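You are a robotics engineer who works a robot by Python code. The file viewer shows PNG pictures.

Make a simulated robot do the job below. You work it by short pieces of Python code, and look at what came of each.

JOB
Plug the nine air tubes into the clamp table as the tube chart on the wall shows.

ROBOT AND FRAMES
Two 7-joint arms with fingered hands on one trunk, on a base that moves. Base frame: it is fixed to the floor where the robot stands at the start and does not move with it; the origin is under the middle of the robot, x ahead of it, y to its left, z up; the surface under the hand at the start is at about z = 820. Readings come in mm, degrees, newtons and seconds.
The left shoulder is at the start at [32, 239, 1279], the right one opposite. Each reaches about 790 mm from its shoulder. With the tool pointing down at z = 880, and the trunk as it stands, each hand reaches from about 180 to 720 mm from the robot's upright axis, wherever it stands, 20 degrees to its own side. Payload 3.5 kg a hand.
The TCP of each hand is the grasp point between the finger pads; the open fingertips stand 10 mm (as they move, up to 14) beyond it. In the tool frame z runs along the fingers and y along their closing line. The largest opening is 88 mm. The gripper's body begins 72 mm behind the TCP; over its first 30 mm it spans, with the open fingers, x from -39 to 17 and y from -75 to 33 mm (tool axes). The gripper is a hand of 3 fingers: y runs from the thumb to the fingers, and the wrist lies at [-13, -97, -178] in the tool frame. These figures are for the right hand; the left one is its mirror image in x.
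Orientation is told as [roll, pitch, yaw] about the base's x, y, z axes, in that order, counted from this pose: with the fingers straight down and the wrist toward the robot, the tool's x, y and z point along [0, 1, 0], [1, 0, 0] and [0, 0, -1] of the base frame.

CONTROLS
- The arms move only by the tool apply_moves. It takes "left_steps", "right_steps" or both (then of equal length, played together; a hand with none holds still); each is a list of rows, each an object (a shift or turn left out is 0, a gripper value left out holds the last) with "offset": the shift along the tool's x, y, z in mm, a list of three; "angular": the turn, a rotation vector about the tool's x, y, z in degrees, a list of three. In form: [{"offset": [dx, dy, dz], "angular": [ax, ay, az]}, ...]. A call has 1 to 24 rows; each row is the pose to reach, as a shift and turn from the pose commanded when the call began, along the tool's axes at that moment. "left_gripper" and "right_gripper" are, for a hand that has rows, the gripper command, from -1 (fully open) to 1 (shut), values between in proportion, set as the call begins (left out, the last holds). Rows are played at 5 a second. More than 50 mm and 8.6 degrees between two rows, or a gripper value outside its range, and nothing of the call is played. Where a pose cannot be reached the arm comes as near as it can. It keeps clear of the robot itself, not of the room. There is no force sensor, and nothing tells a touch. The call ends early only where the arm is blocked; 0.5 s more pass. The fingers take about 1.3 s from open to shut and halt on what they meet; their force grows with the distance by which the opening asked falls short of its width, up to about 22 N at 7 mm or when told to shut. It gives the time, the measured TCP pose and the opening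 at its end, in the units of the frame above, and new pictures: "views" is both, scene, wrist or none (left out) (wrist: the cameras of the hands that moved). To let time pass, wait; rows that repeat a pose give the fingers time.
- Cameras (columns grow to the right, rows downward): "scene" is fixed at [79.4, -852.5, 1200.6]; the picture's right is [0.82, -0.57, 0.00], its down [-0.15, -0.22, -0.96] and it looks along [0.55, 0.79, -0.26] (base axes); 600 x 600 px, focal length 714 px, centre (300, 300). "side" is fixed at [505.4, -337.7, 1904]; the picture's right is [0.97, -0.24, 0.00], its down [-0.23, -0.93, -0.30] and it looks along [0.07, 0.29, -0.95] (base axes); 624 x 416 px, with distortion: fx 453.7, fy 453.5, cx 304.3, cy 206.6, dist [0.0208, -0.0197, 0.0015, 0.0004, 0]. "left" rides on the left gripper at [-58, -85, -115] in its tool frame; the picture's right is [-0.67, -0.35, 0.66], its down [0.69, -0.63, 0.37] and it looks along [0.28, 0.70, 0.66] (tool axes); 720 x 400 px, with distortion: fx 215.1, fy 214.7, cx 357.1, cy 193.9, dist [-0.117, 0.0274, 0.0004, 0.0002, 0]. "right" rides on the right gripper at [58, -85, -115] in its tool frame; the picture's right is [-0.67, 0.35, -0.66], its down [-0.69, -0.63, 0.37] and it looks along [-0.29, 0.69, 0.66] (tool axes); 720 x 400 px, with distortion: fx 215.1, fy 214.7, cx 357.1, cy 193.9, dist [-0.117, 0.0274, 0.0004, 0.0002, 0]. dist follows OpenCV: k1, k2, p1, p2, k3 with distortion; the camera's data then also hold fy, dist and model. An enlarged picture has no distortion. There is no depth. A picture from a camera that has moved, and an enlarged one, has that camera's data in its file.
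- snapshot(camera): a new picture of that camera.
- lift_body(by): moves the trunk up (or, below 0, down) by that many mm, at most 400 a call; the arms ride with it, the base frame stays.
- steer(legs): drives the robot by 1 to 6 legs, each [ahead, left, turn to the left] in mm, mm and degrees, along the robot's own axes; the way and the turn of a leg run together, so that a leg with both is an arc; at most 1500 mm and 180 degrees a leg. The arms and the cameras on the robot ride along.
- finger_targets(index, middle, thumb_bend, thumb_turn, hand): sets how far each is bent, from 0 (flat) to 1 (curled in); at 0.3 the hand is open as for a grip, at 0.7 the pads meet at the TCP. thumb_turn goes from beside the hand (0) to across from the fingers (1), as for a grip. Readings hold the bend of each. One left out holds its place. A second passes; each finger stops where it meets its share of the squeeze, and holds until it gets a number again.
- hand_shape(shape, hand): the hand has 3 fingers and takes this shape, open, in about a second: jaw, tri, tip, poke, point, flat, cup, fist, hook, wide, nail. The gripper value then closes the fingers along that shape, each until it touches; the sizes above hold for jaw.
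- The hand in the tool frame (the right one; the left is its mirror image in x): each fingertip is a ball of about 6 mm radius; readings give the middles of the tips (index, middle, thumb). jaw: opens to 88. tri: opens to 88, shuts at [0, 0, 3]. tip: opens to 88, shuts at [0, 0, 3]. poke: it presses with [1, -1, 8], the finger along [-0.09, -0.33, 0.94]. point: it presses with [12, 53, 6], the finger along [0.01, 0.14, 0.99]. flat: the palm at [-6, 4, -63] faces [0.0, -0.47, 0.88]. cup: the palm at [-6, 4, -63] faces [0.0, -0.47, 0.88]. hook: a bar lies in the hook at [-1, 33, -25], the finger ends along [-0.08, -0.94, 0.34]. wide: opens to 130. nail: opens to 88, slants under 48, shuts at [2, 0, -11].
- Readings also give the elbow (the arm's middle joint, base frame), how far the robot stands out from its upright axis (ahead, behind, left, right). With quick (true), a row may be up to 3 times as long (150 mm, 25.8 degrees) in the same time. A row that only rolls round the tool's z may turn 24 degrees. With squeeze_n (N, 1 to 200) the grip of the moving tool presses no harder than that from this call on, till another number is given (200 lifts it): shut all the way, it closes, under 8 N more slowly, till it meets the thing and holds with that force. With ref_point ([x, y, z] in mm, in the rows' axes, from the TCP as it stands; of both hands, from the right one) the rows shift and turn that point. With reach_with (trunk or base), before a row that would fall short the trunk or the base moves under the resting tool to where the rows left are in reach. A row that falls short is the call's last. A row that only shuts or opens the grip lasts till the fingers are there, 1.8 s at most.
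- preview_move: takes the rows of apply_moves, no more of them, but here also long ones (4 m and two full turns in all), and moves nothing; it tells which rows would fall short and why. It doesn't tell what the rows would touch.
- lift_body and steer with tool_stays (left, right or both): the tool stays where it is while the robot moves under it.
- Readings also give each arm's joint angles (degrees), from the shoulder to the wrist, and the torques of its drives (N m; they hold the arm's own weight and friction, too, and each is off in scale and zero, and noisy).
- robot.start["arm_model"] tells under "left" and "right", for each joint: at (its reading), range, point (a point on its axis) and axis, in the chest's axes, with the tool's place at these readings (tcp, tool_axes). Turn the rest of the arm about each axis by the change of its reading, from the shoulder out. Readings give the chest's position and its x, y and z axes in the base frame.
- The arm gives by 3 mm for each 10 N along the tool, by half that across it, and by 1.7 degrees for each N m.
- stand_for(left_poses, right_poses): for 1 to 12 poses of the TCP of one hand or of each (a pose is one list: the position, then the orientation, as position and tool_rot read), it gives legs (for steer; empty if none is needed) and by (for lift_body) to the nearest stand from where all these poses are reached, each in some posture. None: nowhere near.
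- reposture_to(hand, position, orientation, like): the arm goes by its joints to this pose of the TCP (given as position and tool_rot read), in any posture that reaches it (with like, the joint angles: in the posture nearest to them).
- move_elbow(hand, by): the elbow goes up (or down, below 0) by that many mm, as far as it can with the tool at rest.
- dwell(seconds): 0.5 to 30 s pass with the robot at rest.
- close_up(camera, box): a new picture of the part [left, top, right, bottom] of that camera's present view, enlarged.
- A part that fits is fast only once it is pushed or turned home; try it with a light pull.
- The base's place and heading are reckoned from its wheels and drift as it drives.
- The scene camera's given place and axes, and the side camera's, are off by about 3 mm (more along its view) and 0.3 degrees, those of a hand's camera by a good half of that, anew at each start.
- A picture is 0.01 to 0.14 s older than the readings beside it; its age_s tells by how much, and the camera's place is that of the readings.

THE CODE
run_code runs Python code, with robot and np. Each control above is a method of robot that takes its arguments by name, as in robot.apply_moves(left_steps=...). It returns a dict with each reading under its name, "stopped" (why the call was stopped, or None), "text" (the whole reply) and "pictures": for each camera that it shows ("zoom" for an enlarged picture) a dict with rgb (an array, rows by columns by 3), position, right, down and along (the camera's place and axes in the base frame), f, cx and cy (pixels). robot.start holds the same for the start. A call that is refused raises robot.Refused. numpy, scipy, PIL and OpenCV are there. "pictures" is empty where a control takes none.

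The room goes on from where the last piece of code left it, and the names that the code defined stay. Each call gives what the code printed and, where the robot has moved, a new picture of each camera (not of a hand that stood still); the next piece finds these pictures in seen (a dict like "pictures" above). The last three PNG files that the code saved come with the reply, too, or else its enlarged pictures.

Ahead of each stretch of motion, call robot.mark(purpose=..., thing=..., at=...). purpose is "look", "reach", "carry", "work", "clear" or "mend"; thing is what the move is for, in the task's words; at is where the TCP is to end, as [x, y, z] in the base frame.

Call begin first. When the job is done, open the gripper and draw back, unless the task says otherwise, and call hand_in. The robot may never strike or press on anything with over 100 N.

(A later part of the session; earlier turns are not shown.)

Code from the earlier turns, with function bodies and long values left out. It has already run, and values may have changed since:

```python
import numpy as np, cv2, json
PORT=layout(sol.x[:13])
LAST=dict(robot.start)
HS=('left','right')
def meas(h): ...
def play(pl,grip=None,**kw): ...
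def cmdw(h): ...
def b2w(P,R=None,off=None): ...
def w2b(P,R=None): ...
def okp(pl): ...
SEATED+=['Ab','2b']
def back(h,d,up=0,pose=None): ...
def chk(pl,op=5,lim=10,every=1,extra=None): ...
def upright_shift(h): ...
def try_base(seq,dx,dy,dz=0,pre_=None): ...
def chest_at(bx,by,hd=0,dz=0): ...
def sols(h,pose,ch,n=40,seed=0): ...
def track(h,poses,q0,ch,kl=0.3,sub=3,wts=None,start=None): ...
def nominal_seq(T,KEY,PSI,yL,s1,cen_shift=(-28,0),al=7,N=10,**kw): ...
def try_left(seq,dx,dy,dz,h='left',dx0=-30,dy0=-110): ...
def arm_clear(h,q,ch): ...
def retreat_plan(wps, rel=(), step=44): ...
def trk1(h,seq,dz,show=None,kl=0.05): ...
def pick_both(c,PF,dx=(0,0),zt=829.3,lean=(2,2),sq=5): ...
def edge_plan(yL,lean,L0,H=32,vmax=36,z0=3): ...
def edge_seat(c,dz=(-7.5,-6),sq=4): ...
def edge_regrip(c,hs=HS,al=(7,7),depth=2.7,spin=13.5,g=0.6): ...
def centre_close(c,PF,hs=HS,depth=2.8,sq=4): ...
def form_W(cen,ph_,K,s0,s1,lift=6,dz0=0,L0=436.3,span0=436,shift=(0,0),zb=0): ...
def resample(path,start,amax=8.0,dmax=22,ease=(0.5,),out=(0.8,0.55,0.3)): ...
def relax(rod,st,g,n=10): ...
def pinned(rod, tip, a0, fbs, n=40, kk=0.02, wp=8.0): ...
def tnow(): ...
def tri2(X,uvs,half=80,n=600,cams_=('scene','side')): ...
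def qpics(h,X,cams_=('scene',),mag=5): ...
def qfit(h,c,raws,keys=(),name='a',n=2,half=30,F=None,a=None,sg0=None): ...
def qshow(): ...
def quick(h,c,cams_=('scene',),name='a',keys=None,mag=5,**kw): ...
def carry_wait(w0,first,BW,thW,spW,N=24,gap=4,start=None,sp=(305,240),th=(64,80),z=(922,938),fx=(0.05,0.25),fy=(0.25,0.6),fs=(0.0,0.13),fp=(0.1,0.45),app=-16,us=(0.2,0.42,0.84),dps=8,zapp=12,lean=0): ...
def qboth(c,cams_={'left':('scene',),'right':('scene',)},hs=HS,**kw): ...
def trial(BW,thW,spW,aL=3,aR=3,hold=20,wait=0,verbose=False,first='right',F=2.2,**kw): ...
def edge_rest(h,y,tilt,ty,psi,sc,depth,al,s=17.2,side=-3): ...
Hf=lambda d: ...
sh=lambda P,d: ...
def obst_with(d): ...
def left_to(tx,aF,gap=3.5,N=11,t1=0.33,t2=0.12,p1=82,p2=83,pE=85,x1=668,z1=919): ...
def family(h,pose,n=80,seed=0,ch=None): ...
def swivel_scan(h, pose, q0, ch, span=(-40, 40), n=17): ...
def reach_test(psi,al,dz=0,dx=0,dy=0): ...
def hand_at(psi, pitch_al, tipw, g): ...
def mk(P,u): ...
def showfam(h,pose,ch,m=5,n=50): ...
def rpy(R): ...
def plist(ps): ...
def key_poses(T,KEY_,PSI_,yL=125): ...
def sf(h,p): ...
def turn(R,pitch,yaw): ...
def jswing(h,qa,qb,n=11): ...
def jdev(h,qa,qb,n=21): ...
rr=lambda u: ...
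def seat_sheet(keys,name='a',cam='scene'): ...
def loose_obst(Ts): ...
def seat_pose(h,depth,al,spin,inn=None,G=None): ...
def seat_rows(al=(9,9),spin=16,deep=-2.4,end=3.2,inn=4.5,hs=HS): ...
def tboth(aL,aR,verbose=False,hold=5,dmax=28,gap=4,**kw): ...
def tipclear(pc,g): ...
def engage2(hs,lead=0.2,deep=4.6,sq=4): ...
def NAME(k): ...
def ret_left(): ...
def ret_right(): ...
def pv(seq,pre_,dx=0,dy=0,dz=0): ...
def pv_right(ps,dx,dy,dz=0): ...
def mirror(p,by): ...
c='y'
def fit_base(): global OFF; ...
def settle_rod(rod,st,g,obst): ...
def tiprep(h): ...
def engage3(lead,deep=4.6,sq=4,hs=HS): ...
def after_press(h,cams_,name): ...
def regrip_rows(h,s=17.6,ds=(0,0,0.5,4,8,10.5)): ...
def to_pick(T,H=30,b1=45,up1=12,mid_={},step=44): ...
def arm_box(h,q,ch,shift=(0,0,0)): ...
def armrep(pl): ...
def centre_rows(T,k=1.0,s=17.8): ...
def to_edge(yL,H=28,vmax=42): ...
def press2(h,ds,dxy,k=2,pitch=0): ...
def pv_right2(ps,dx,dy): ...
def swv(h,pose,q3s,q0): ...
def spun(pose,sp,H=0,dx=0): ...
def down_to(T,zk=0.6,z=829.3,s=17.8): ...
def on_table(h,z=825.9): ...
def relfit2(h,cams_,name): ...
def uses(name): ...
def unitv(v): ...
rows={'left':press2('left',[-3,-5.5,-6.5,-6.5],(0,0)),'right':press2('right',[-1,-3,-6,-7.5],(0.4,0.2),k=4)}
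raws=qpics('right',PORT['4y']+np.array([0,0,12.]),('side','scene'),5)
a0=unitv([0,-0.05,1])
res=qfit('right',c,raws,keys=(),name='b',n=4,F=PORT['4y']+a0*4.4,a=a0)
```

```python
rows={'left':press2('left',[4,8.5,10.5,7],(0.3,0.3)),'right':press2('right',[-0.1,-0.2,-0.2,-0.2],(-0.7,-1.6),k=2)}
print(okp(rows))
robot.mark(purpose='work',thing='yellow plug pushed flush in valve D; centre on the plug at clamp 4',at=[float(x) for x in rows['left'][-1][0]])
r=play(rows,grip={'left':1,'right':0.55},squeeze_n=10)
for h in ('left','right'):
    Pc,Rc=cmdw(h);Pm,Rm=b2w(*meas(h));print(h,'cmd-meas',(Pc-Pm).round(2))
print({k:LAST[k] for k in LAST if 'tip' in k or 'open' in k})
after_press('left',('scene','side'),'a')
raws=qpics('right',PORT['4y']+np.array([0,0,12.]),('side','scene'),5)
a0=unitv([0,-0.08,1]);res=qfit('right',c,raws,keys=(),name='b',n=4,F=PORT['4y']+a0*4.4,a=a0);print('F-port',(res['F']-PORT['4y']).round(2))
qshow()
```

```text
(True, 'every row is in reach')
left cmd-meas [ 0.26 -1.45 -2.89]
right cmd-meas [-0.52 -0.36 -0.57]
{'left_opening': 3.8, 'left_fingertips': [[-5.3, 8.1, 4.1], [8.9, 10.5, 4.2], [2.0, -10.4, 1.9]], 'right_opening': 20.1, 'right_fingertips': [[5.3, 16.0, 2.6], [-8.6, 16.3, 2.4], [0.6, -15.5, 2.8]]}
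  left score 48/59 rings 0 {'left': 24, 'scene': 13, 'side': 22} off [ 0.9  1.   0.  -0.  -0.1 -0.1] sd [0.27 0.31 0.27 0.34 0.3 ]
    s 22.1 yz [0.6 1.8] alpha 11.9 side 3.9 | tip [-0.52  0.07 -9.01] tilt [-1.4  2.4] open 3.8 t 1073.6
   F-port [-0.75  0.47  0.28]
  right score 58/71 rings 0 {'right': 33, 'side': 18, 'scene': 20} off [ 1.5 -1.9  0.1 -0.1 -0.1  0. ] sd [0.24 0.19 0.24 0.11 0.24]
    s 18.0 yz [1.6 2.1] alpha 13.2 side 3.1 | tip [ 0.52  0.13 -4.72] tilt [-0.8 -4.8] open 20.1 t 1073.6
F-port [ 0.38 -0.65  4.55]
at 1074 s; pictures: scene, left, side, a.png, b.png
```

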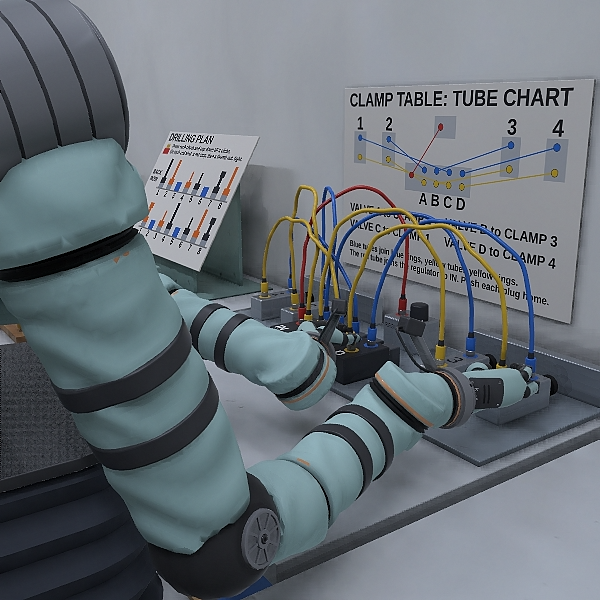

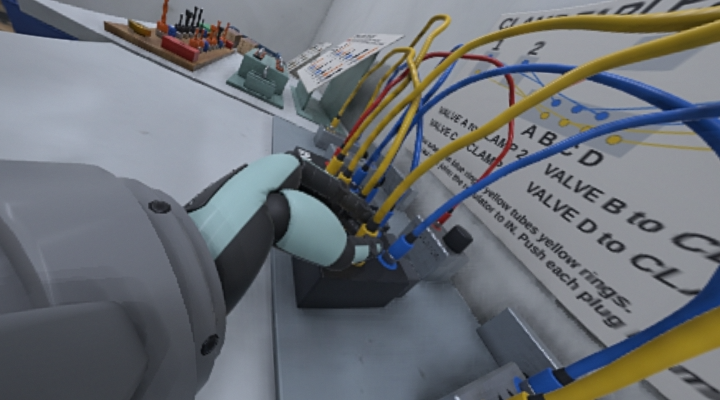

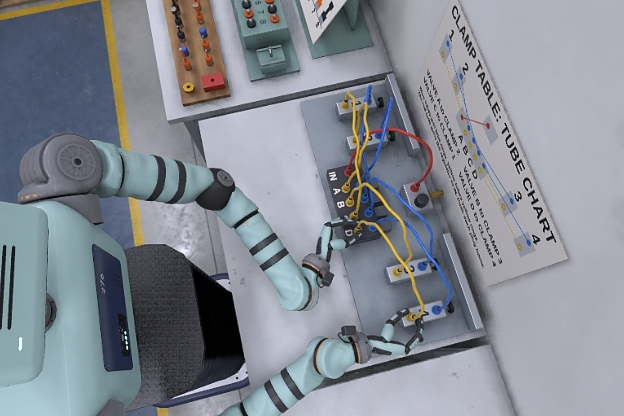

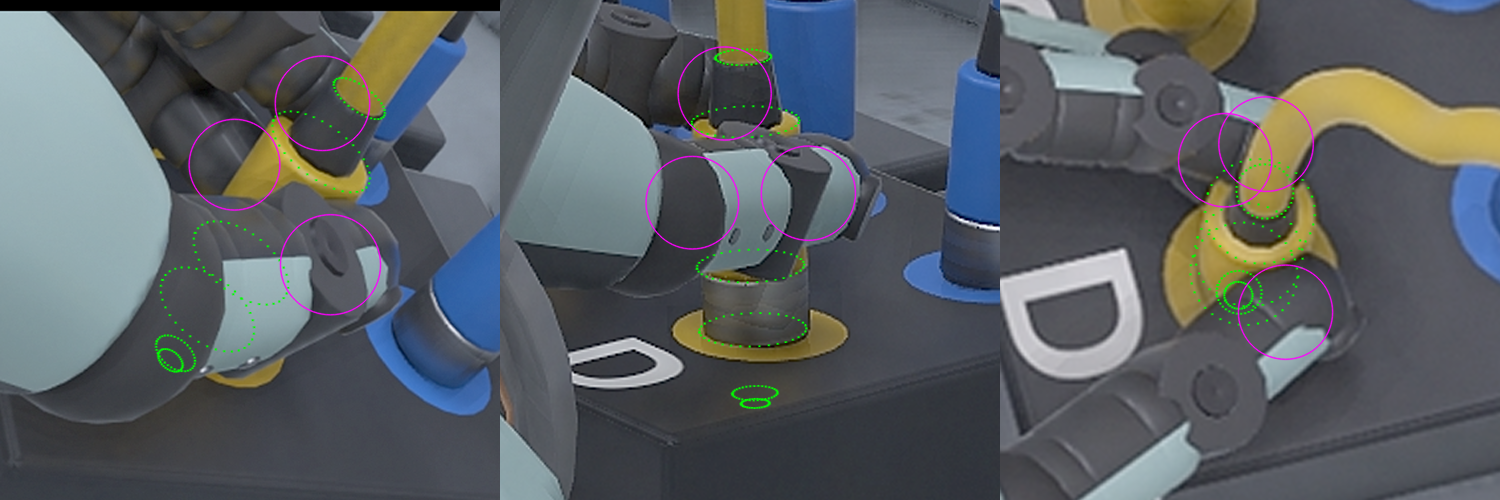

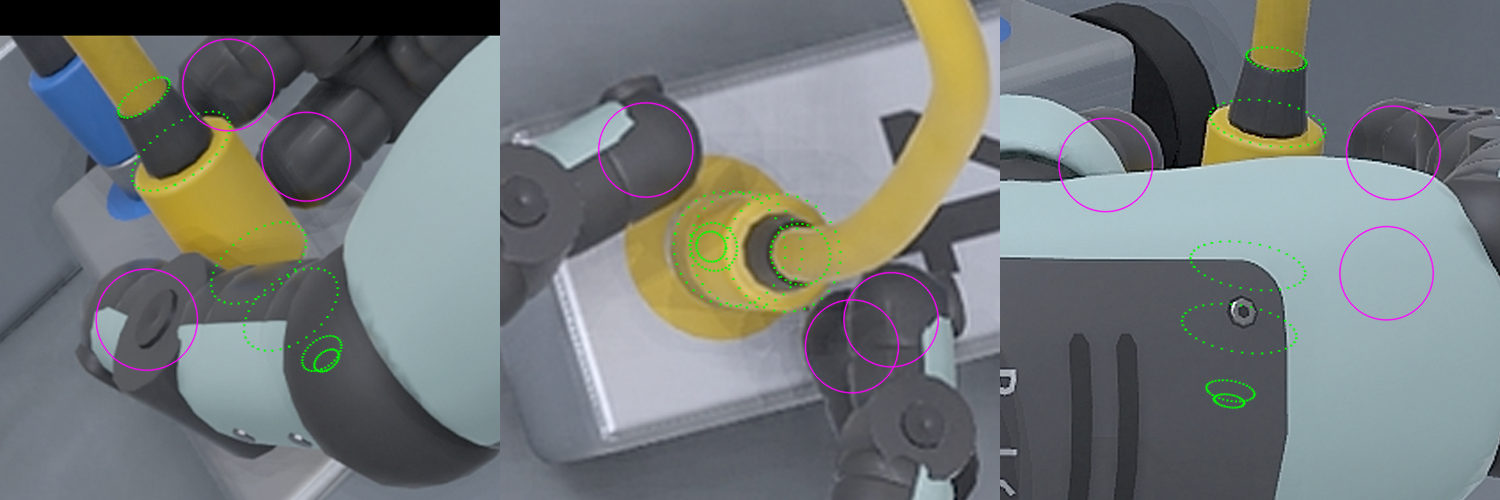

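```python
Pc,Rc=cmdw('right')
rows={'right':[w2b(Pc+np.array(d),Rc) for d in ([0,0,0],[0,0,-0.1],[0.4,0.7,-0.3],[0.8,1.4,-0.5])]}
robot.mark(purpose='mend',thing='regrip the half-seated yellow plug at clamp 4',at=[float(x) for x in rows['right'][-1][0]])
r=play(rows,grip={'right':1},squeeze_n=8)
h='right';Pc,Rc=cmdw(h);Pm,Rm=b2w(*meas(h));print(h,'cmd-meas',(Pc-Pm).round(2))
print({k:LAST[k] for k in LAST if 'right' in k and ('tip' in k or 'open' in k)})
raws=qpics('right',PORT['4y']+np.array([0,0,12.]),('side','scene'),5)
a0=unitv([0,-0.02,1]);res=qfit('right',c,raws,keys=(),name='b',n=4,F=PORT['4y']+a0*4.4,a=a0);print('F-port',(res['F']-PORT['4y']).round(2))
print(upright_shift('right'))
qshow()
```

```text
right cmd-meas [ 0.76 -1.56 -1.17]
{'right_opening': 8.0, 'right_fingertips': [[6.5, 10.3, 4.0], [-8.6, 10.8, 2.7], [-0.7, -10.4, 2.4]]}
  right score 61/73 rings 0 {'right': 27, 'side': 28, 'scene': 18} off [ 1.  -1.3  0.  -0.1 -0.1  0. ] sd [0.22 0.17 0.23 0.1  0.2 ]
    s 18.0 yz [1.1 2.5] alpha 11.3 side -0.0 | tip [ 0.21 -0.05 -4.61] tilt [-1.2 -1.2] open 8.0 t 1075.3
F-port [ 0.01 -0.25  4.69]
[0.38 0.62]
at 1075 s; pictures: scene, right, side, b.png
```

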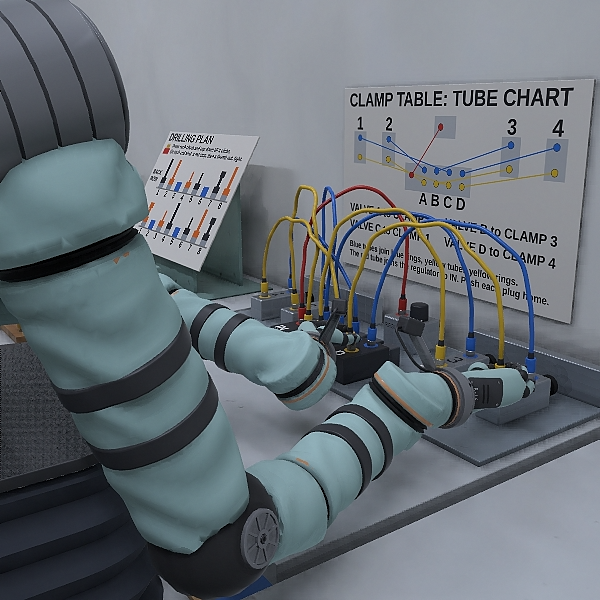

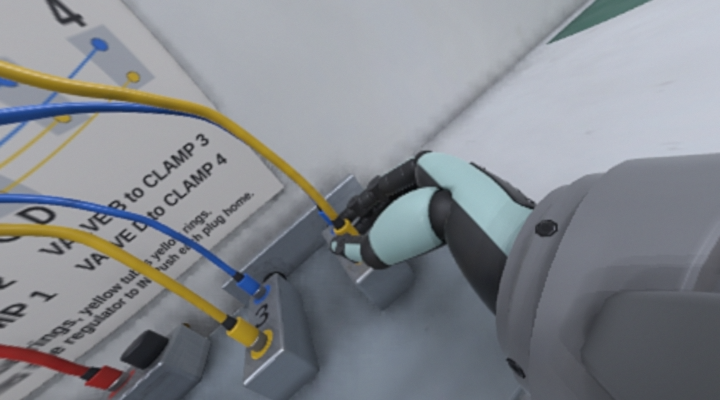

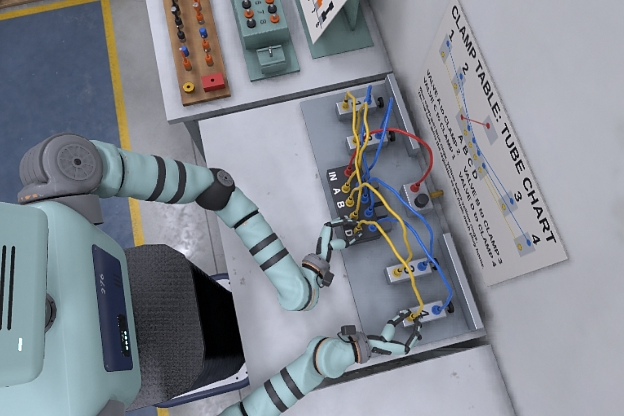

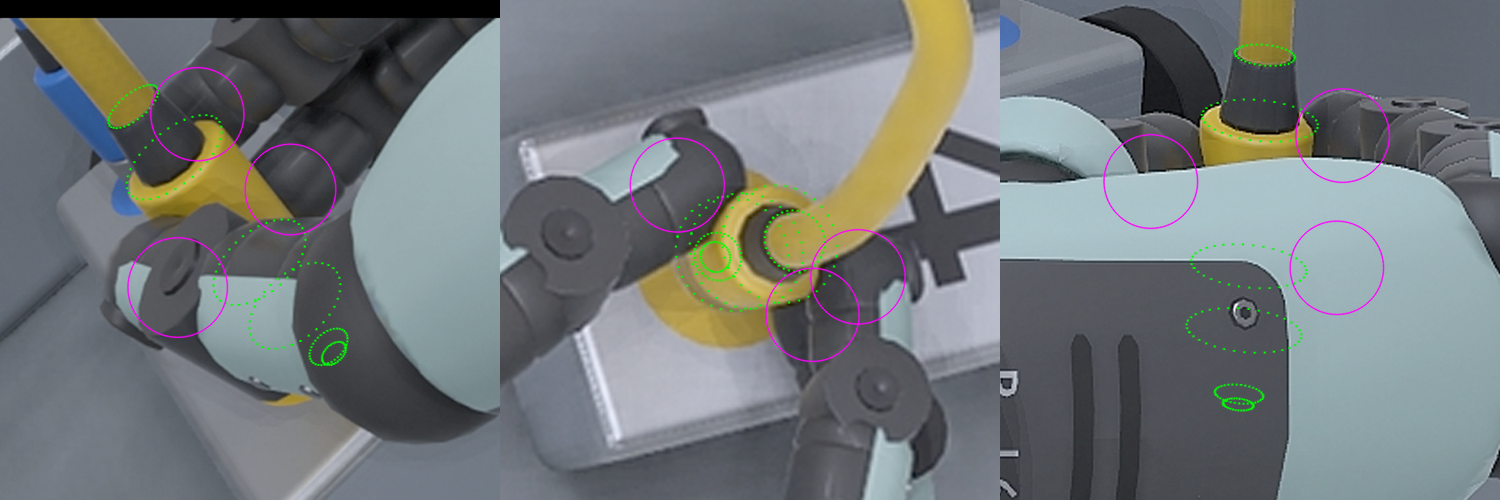

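```python
rows={'right':press2('right',[0.3,1.4,6,10.5,13.5,15],(0.7,1.7),k=3)}
print(okp(rows))
robot.mark(purpose='work',thing='yellow plug pressed home in clamp 4',at=[float(x) for x in rows['right'][-1][0]])
r=play(rows,grip={'right':1},squeeze_n=20)
h='right';Pc,Rc=cmdw(h);Pm,Rm=b2w(*meas(h));print(h,'cmd-meas',(Pc-Pm).round(2))
print({k:LAST[k] for k in LAST if 'right' in k and ('tip' in k or 'open' in k)})
after_press('right',('side','scene'),'b');qshow()
```

```text
(True, 'every row is in reach')
right cmd-meas [-0.74 -1.55 -7.87]
{'right_opening': 6.9, 'right_fingertips': [[3.9, 10.0, 4.2], [-8.6, 10.8, 2.7], [4.4, -8.4, 2.2]]}
  right score 62/75 rings 0 {'right': 28, 'side': 26, 'scene': 21} off [ 0.9 -1.1  0.1 -0.1 -0.1  0. ] sd [0.22 0.17 0.23 0.11 0.19]
    s 13.1 yz [2.7 0.8] alpha 10.8 side 4.0 | tip [ 0.41  0.68 -8.31] tilt [ 1.1 -4.1] open 6.9 t 1077.0
   F-port [0.59 0.02 0.96]
at 1077 s; pictures: scene, right, side, b.png
```

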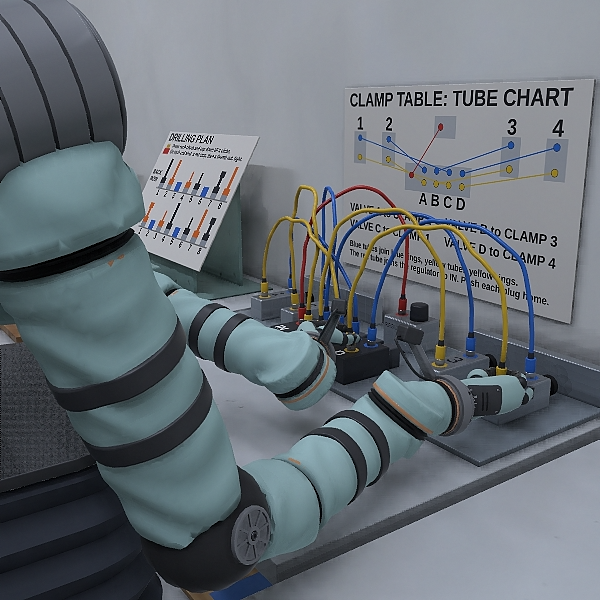

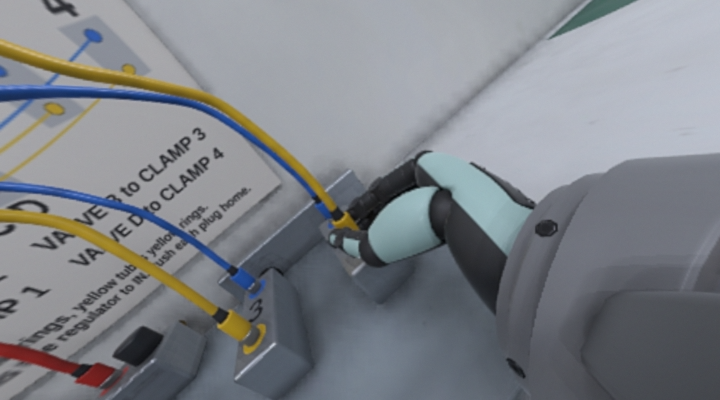

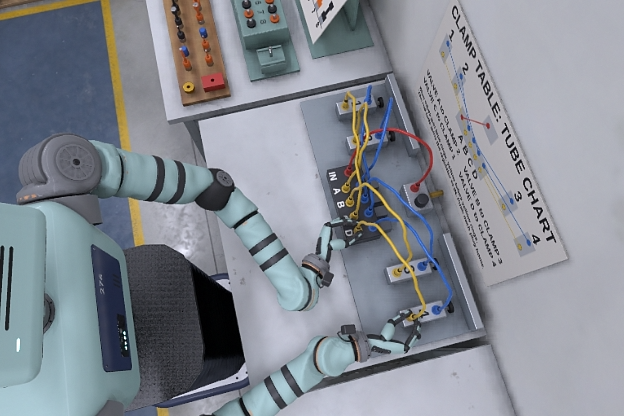

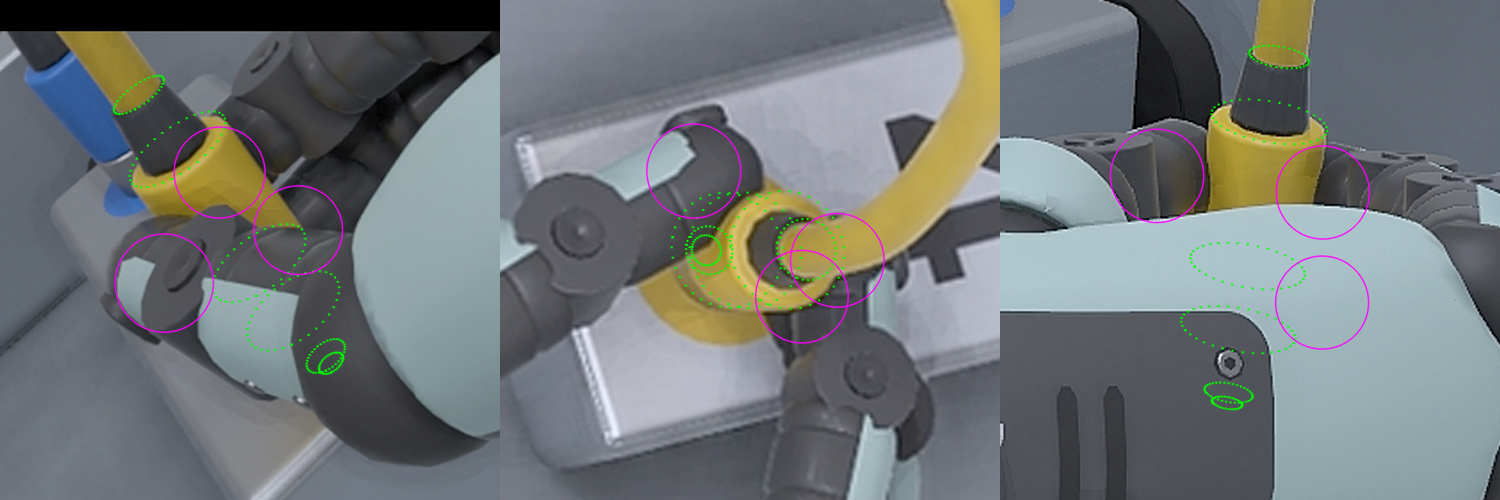

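```python
rows={'right':press2('right',[-7,-13,-17,-19],(-0.2,0.8),k=3)}
print(okp(rows))
robot.mark(purpose='work',thing='light pull on the yellow plug in clamp 4',at=[float(x) for x in rows['right'][-1][0]])
r=play(rows,grip={'right':1},squeeze_n=12.5)
h='right';Pc,Rc=cmdw(h);Pm,Rm=b2w(*meas(h));print(h,'cmd-meas',(Pc-Pm).round(2))
print({k:LAST[k] for k in LAST if 'right' in k and ('tip' in k or 'open' in k or 'torq' in k)})
after_press('right',('side','scene'),'b');qshow()
```

```text
(True, 'every row is in reach')
right cmd-meas [-1.45 -1.45  1.73]
{'right_opening': 7.0, 'right_fingertips': [[6.4, 5.1, 1.6], [-8.8, 10.1, 3.7], [-5.0, -8.6, 2.1]], 'right_joint torques': [10.07, 0.41, 1.71, 7.37, -0.71, 0.38, 0.21]}
  right score 44/50 rings 0 {'right': 25, 'side': 16, 'scene': 9} off [ 0.5 -1.1  0.  -0.1 -0.1  0. ] sd [0.33 0.21 0.26 0.15 0.36]
    s 24.4 yz [ 1.8 -3.4] alpha 16.2 side -0.9 | tip [ 1.31  0.18 -8.71] tilt [-5.5 -3.6] open 7.0 t 1078.1
   F-port [ 0.41 -0.41  0.53]
at 1078 s; pictures: scene, right, side, b.png
```

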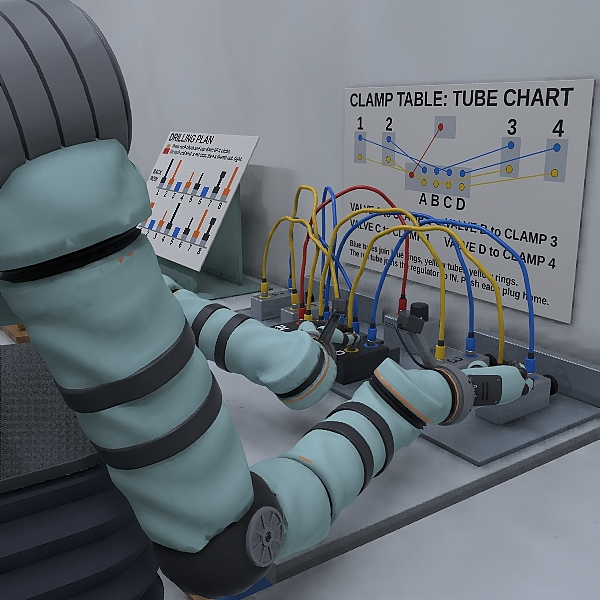

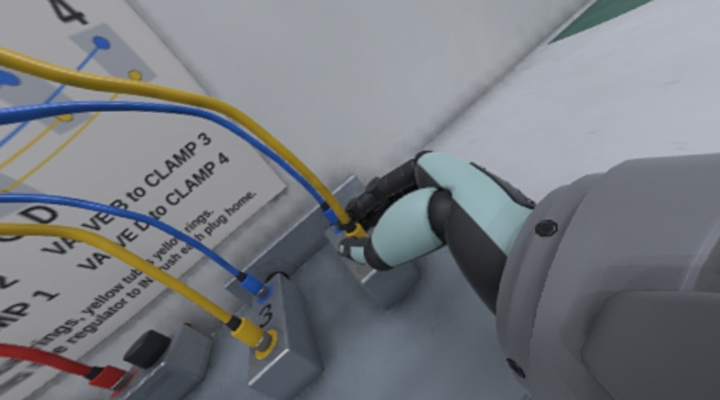

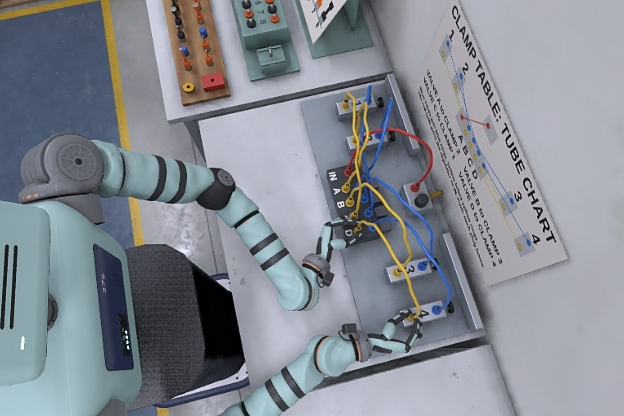

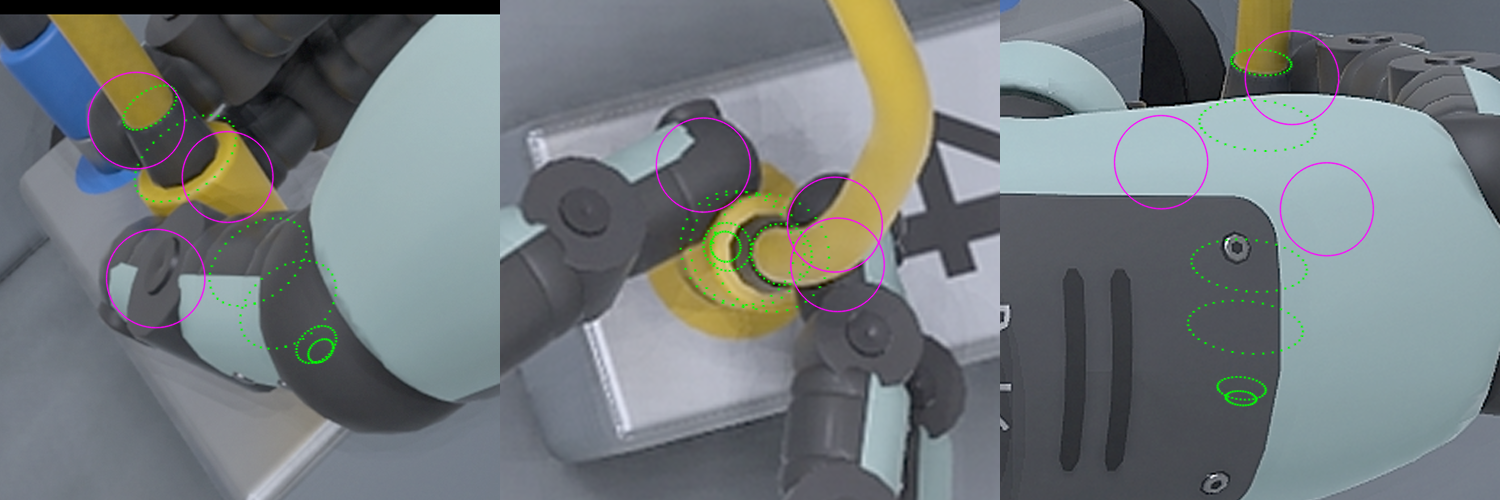

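```python
print(upright_shift('right'))
rows={'right':press2('right',[4,8.5,11.5,12.5,8],(1.8,1.8),k=2)}
print(okp(rows))
robot.mark(purpose='work',thing='yellow plug pushed flush in clamp 4',at=[float(x) for x in rows['right'][-1][0]])
r=play(rows,grip={'right':1},squeeze_n=10)
h='right';Pc,Rc=cmdw(h);Pm,Rm=b2w(*meas(h));print(h,'cmd-meas',(Pc-Pm).round(2))
print({k:LAST[k] for k in LAST if 'right' in k and ('tip' in k or 'open' in k or 'torq' in k)})
after_press('right',('side','scene'),'b');qshow()
```

```text
[1.95 1.95]
(True, 'every row is in reach')
right cmd-meas [-2.96 -2.03 -2.67]
{'right_opening': 5.1, 'right_fingertips': [[6.4, 5.1, 1.6], [-10.1, 9.7, 4.0], [1.3, -4.5, 0.0]], 'right_joint torques': [2.66, 1.12, -0.15, 1.42, 0.23, -0.76, -0.15]}
  right score 26/50 rings 0 {'right': 16, 'side': 25, 'scene': 9} off [ 0.1 -1.3 -0.  -0.1 -0.   0.1] sd [0.4  0.2  0.27 0.17 0.45]
    s 21.3 yz [ 4.2 -6.7] alpha 13.4 side -1.3 | tip [ 1.25 -2.8  -9.04] tilt [-4.  -1.5] open 5.1 t 1079.4
   F-port [ 0.61 -3.05  0.23]
at 1079 s; pictures: scene, right, side, b.png
```

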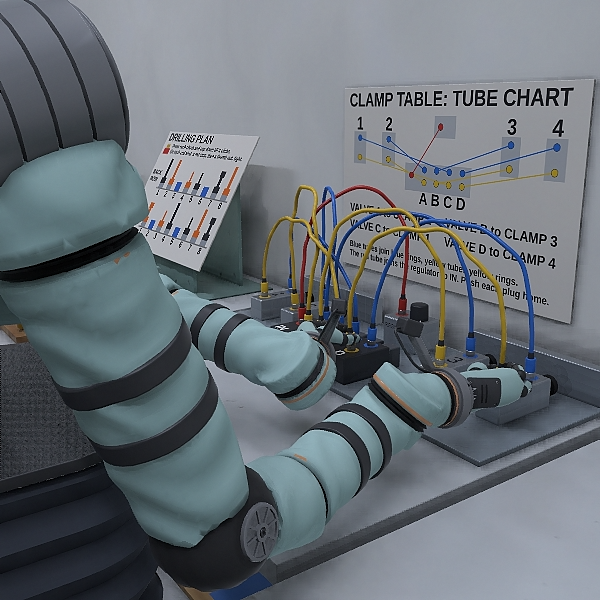

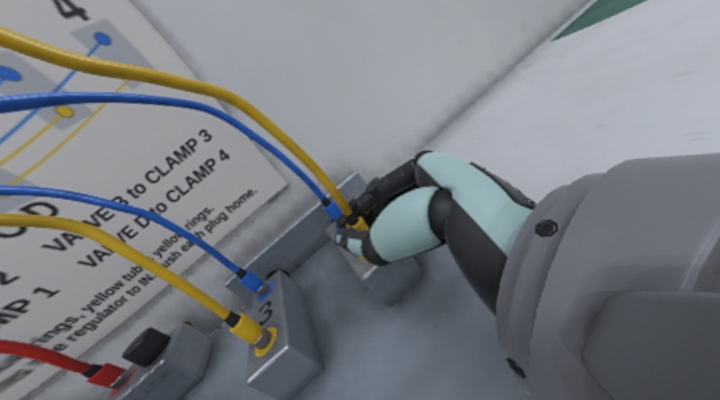

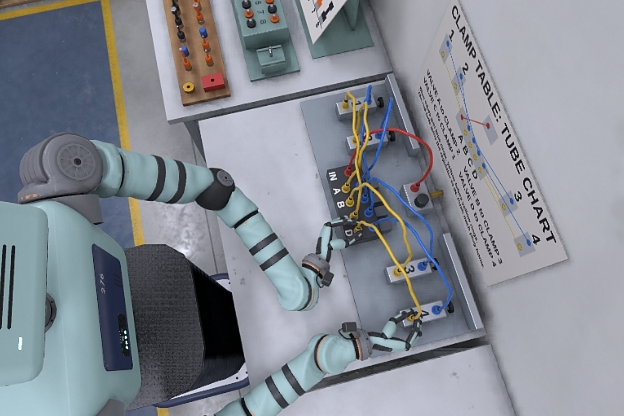

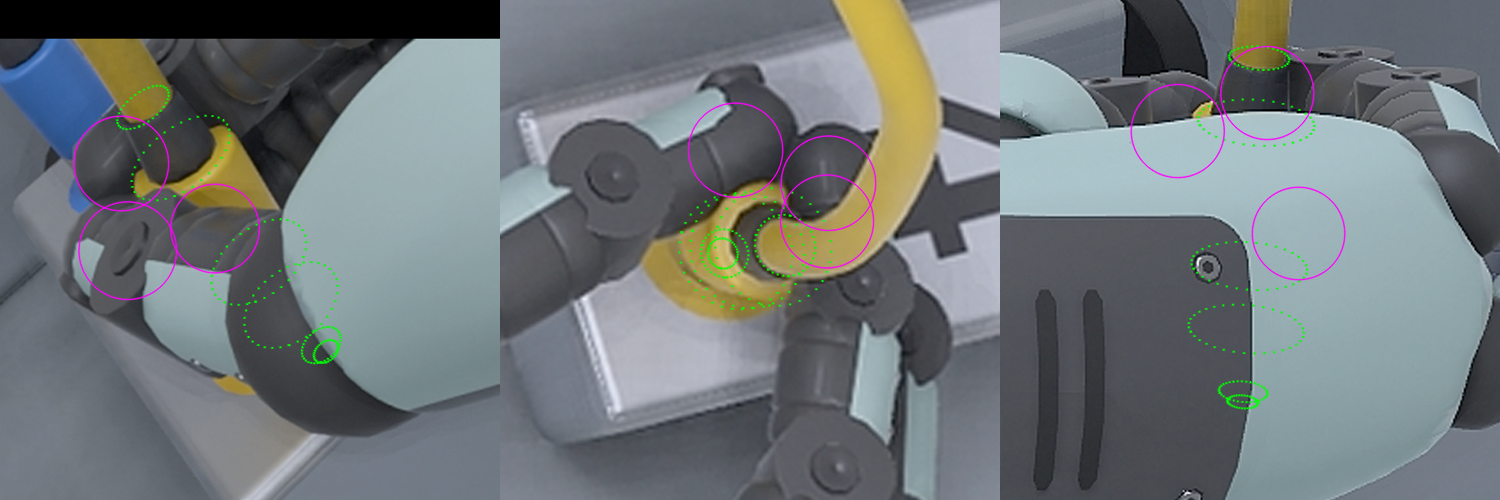

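```python
Pc,Rc=cmdw('right')
rows={'right':[w2b(Pc+np.array(d),Rc) for d in ([0,0,0.3],[-0.3,-0.5,0.5],[-2,-3,0.5],[-3.3,-5.0,0.5])]}
robot.mark(purpose='clear',thing='let go of the yellow plug in clamp 4',at=[float(x) for x in rows['right'][-1][0]])
r=play(rows,grip={'right':0.55})
h='right';Pc,Rc=cmdw(h);Pm,Rm=b2w(*meas(h));print(h,'cmd-meas',(Pc-Pm).round(2))
print({k:LAST[k] for k in LAST if 'right' in k and ('tip' in k or 'open' in k)})
raws=qpics('right',PORT['4y']+np.array([0,0,10.]),('side','scene'),5)
for a0 in (unitv([-0.08,-0.08,1]),unitv([0,-0.02,1])):
    res=qfit('right',c,raws,keys=(),name='b',n=4,F=PORT['4y']+a0*0.8,a=a0);print('F-port',(res['F']-PORT['4y']).round(2))
qshow()
```

```text
right cmd-meas [1.18 0.23 1.23]
{'right_opening': 20.4, 'right_fingertips': [[5.0, 16.1, 4.0], [-9.4, 16.4, 3.2], [0.6, -15.4, 2.1]]}
  right score 59/68 rings 0 {'right': 33, 'side': 13, 'scene': 22} off [ 2.6 -0.7  0.1 -0.1 -0.2 -0.1] sd [0.24 0.19 0.24 0.11 0.22]
    s 18.5 yz [0.6 3. ] alpha 14.7 side 0.8 | tip [ 0.7   0.37 -8.78] tilt [-3.5 -3.9] open 20.4 t 1081.5
F-port [ 0.14 -0.27  0.48]
  right score 59/67 rings 0 {'right': 33, 'side': 12, 'scene': 22} off [ 2.6 -0.7  0.1 -0.1 -0.2 -0.1] sd [0.25 0.19 0.24 0.11 0.23]
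    s 18.5 yz [0.7 3. ] alpha 14.7 side 0.8 | tip [ 0.7   0.38 -8.78] tilt [-3.5 -3.9] open 20.4 t 1081.5
F-port [ 0.13 -0.26  0.48]
at 1081 s; pictures: scene, right, side, b.png
```

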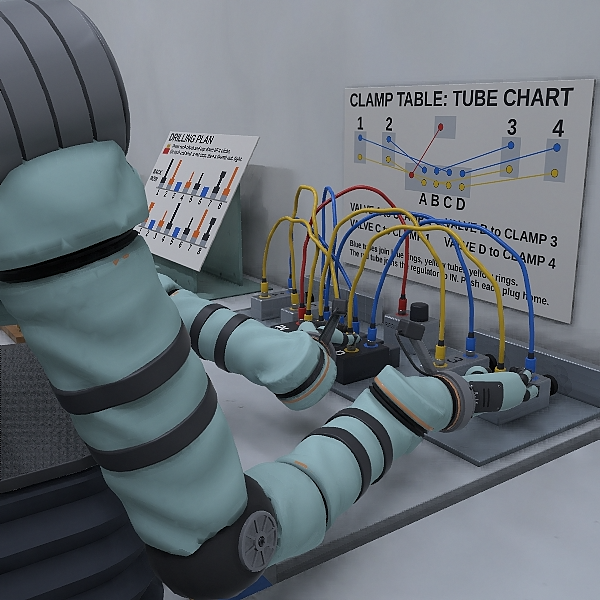

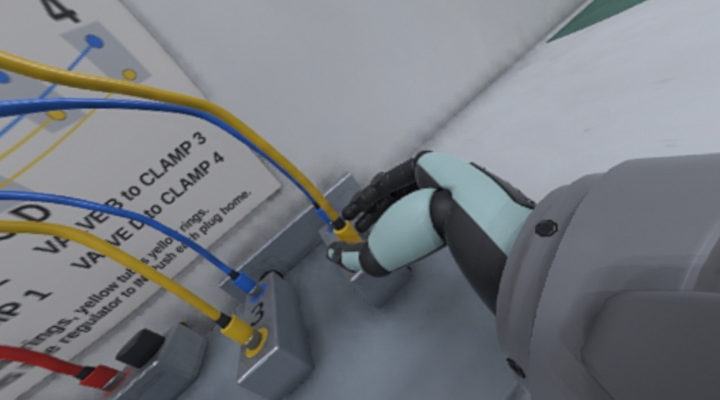

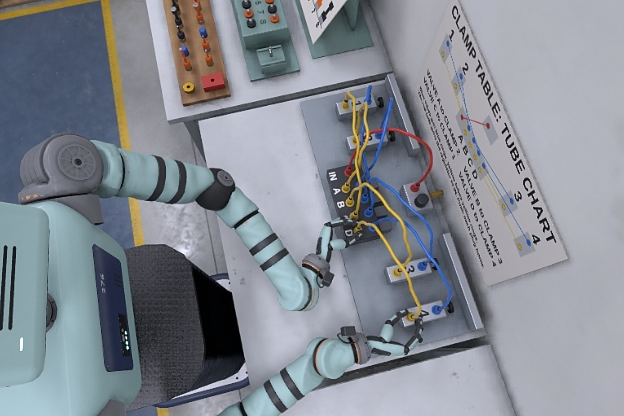

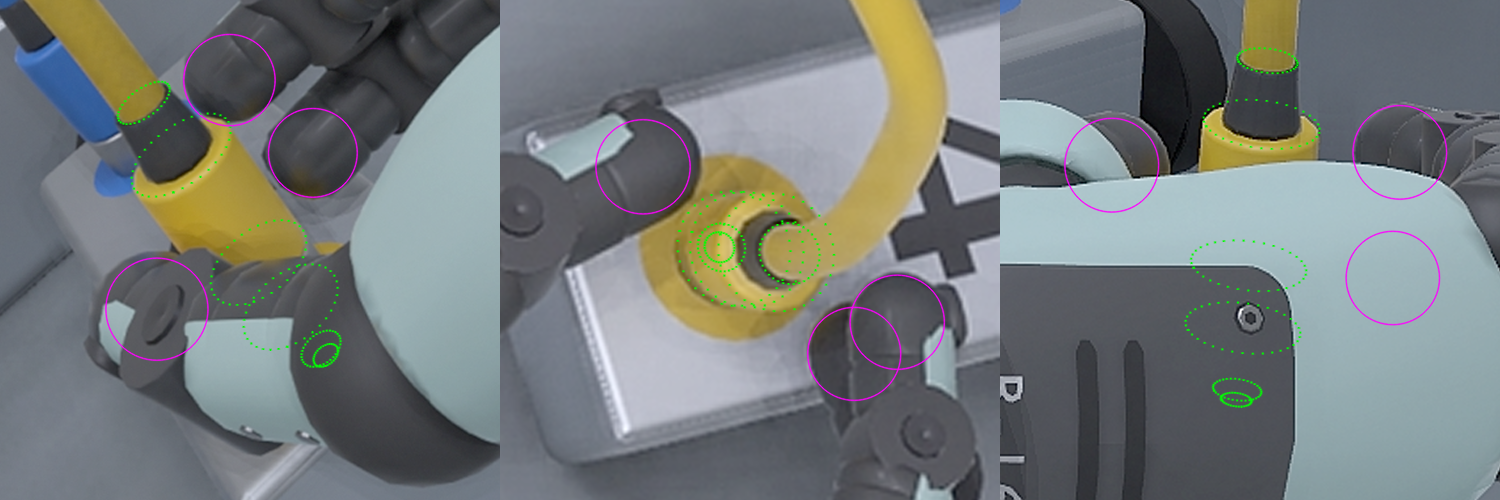

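```python
Pc,Rc=cmdw('right')
rows={'right':[w2b(Pc+np.array(d),Rc) for d in ([0,0,-0.3],[0,0,-0.8],[0.2,0.9,-1.5],[0.3,1.6,-4.5],[0.3,1.6,-8],[0.3,1.6,-9],[0.3,1.6,-4])]}
robot.mark(purpose='work',thing='yellow plug stood upright and pushed home in clamp 4',at=[float(x) for x in rows['right'][-1][0]])
r=play(rows,grip={'right':1},squeeze_n=10)
h='right';Pc,Rc=cmdw(h);Pm,Rm=b2w(*meas(h));print(h,'cmd-meas',(Pc-Pm).round(2))
print({k:LAST[k] for k in LAST if 'right' in k and ('tip' in k or 'open' in k)})
after_press('right',('side','scene'),'b');qshow()
```

```text
right cmd-meas [-1.23  0.25 -0.57]
{'right_opening': 8.1, 'right_fingertips': [[4.5, 8.8, 2.6], [-10.2, 10.4, 2.6], [2.8, -10.5, 3.0]]}
  right score 60/69 rings 0 {'right': 28, 'side': 23, 'scene': 18} off [ 1.9 -1.9  0.1 -0.1 -0.1  0. ] sd [0.3  0.17 0.24 0.1  0.33]
    s 14.7 yz [0.3 3.5] alpha 10.3 side -0.4 | tip [ 0.4   0.34 -9.39] tilt [-0.8 -0.2] open 8.1 t 1083.8
   F-port [ 0.27  0.31 -0.09]
at 1084 s; pictures: scene, right, side, b.png
```

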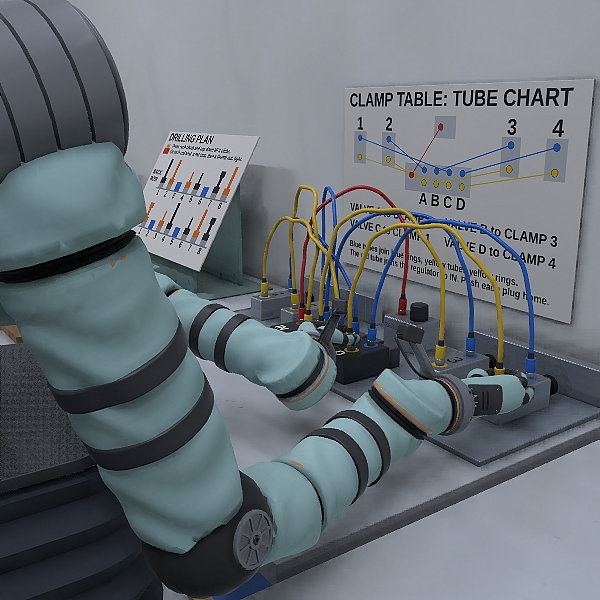

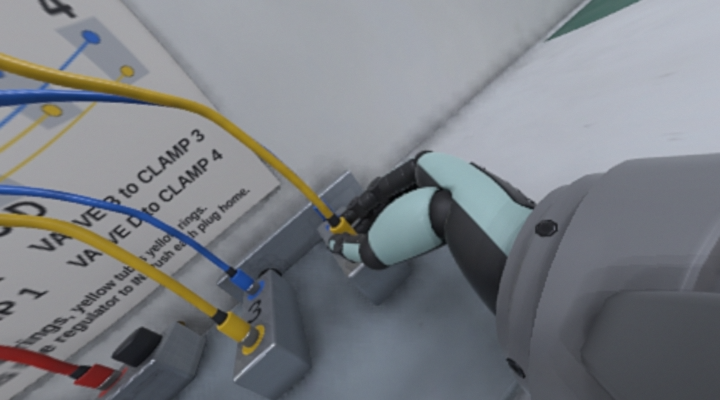

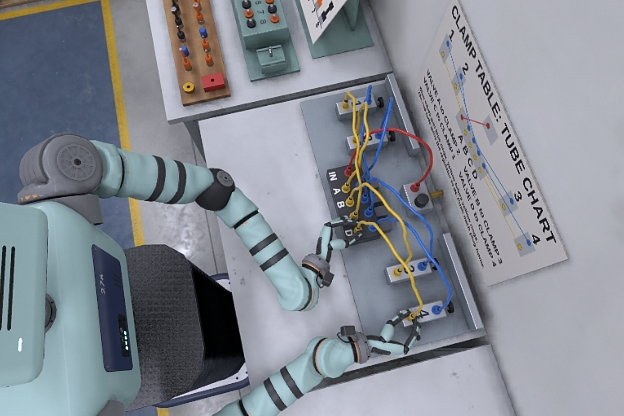

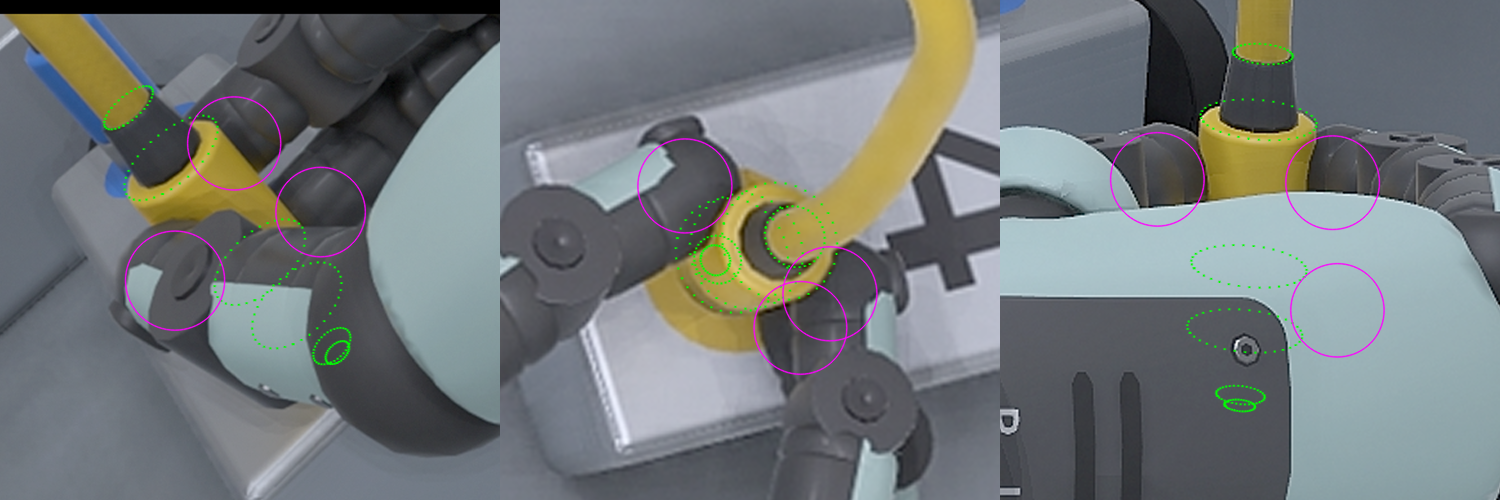

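```python
for h in HS: print(h,cmdw(h)[0].round(1),LAST[h+'_joint angles'],LAST[h+'_elbow'])
def retreat(dl,ul,dr,ur):
    first={h:[w2b(*back(h,d,u)) for d,u in ((0.3,0.3),(1.5,1),(9,4))] for h in HS}
    paths={'left':[back('left',9,4),back('left',45,18),back('left',dl,ul)],'right':[back('right',9,4),back('right',45,18),back('right',dr,ur)]}
    return first,paths
first,paths=retreat(110,50,110,50)
```

```text
left [ 686.4 -110.4  887.7] [47.1, 9.6, -68.7, 70.4, 93.5, 137.2, -44.5] [392.5, 27.9, 989.5]
right [ 742.1 -328.3  882.3] [18.7, 5.4, -16.5, 81.0, -47.8, -25.6, 155.3] [271.5, -456.1, 919.9]
at 1084 s; pictures: none, as the robot has not moved
```

```python
def build(dl,ul,dr,ur):
    seq=[(0.3,0.3),(1.5,1),(9,4)]
    fr=[0.2,0.42,0.68,0.9,1.0]
    pl={}
    for h,(D,Uz) in (('left',(dl,ul)),('right',(dr,ur))):
        pl[h]=[w2b(*back(h,d,u)) for d,u in seq]+[w2b(*back(h,9+(D-9)*f,4+(Uz-4)*f)) for f in fr]
    return pl
for prm in ((130,60,130,60),(110,70,120,60),(100,40,120,60),(150,90,150,90)):
    pl=build(*prm);print(prm,okp(pl));armrep(pl)
pl=build(130,60,130,60)
chk(pl,op=20,lim=10)
```

```text
(130, 60, 130, 60) (True, 'every row is in reach')
  left err 0 (48, 'table') end [ 10.  -3. -49. 101.  57. 120. -66.] [217.  -8. 909.]
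  right err 0 (41, 'table') end [ -2.  11.  -9. 114.  -9. -31. 118.] [ 164. -499.  908.]
(110, 70, 120, 60) (True, 'every row is in reach')
  left err 0 (48, 'table') end [ 14.  -3. -47. 100.  59. 120. -67.] [236.  -9. 913.]
  right err 0 (41, 'table') end [ -0.  10.  -9. 113.  -9. -31. 118.] [ 172. -493.  907.]
(100, 40, 120, 60) (True, 'every row is in reach')
  left err 0 (48, 'table') end [ 16.  -2. -48.  94.  62. 121. -61.] [245.  -1. 914.]
  right err 0 (41, 'table') end [ -0.  10.  -9. 113.  -9. -31. 118.] [ 172. -493.  907.]
(150, 90, 150, 90) (True, 'every row is in reach')
  left err 0 (48, 'table') end [  7.  -5. -50. 108.  53. 120. -72.] [199. -18. 909.]
  right err 0 (41, 'table') end [ -3.  14.  -8. 122.  -2. -37. 118.] [ 155. -516.  911.]
  left [(0, (-3.5, 'middle', 'plug Cy')), (1, (-3.1, 'middle', 'plug Cy')), (2, (-0.0, 'middle', 'plug Cy'))]
  right [(0, (1.7, 'middle', 'clamp4')), (1, (2.8, 'middle', 'clamp4')), (2, (8.2, 'middle', 'clamp4'))]
at 1084 s; pictures: scene, side
```

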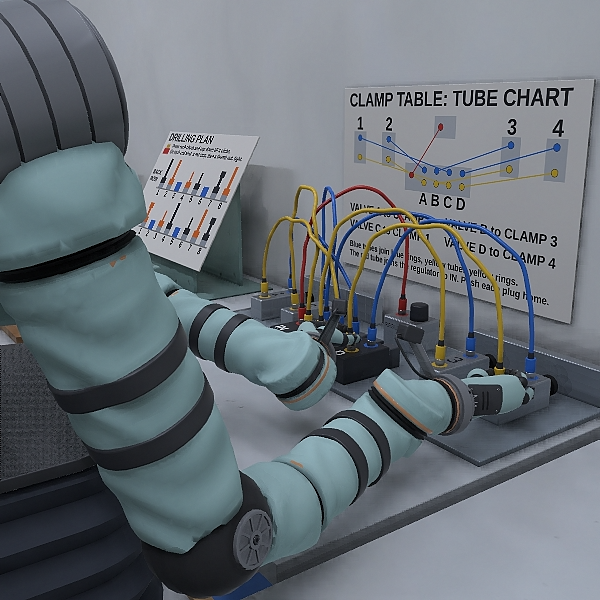

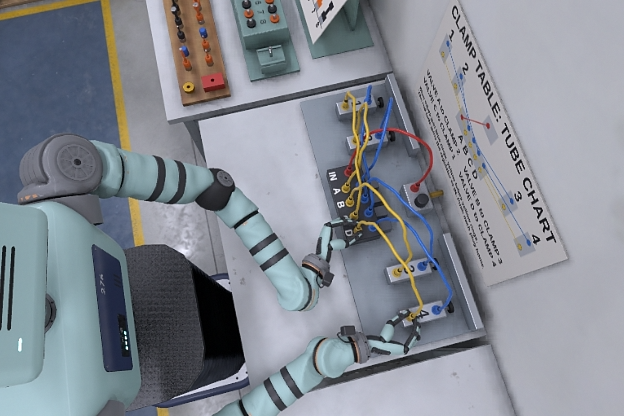

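```python
pl=build(140,70,140,70)
pl['left'][0]=w2b(*back('left',0.3,1.2));pl['left'][1]=w2b(*back('left',2.0,2.2));pl['left'][2]=w2b(*back('left',10,5))
print(okp(pl));chk(pl,op=15.6,lim=6)
robot.mark(purpose='clear',thing='yellow tube from valve D to clamp 4',at=[float(x) for x in pl['left'][-1][0]])
r=play(pl,grip={'left':0.60,'right':0.55})
SEATED+=['Dy','4y']
```

```text
(True, 'every row is in reach')
  left [(0, (-0.2, 'middle', 'plug Cy')), (1, (0.9, 'middle', 'plug Cy')), (2, (3.9, 'middle', 'plug Cy'))]
  right [(0, (0.0, 'middle', 'clamp4')), (1, (0.9, 'middle', 'clamp4')), (2, (5.8, 'middle', 'clamp4'))]
at 1086 s; pictures: scene, right, left, side
```

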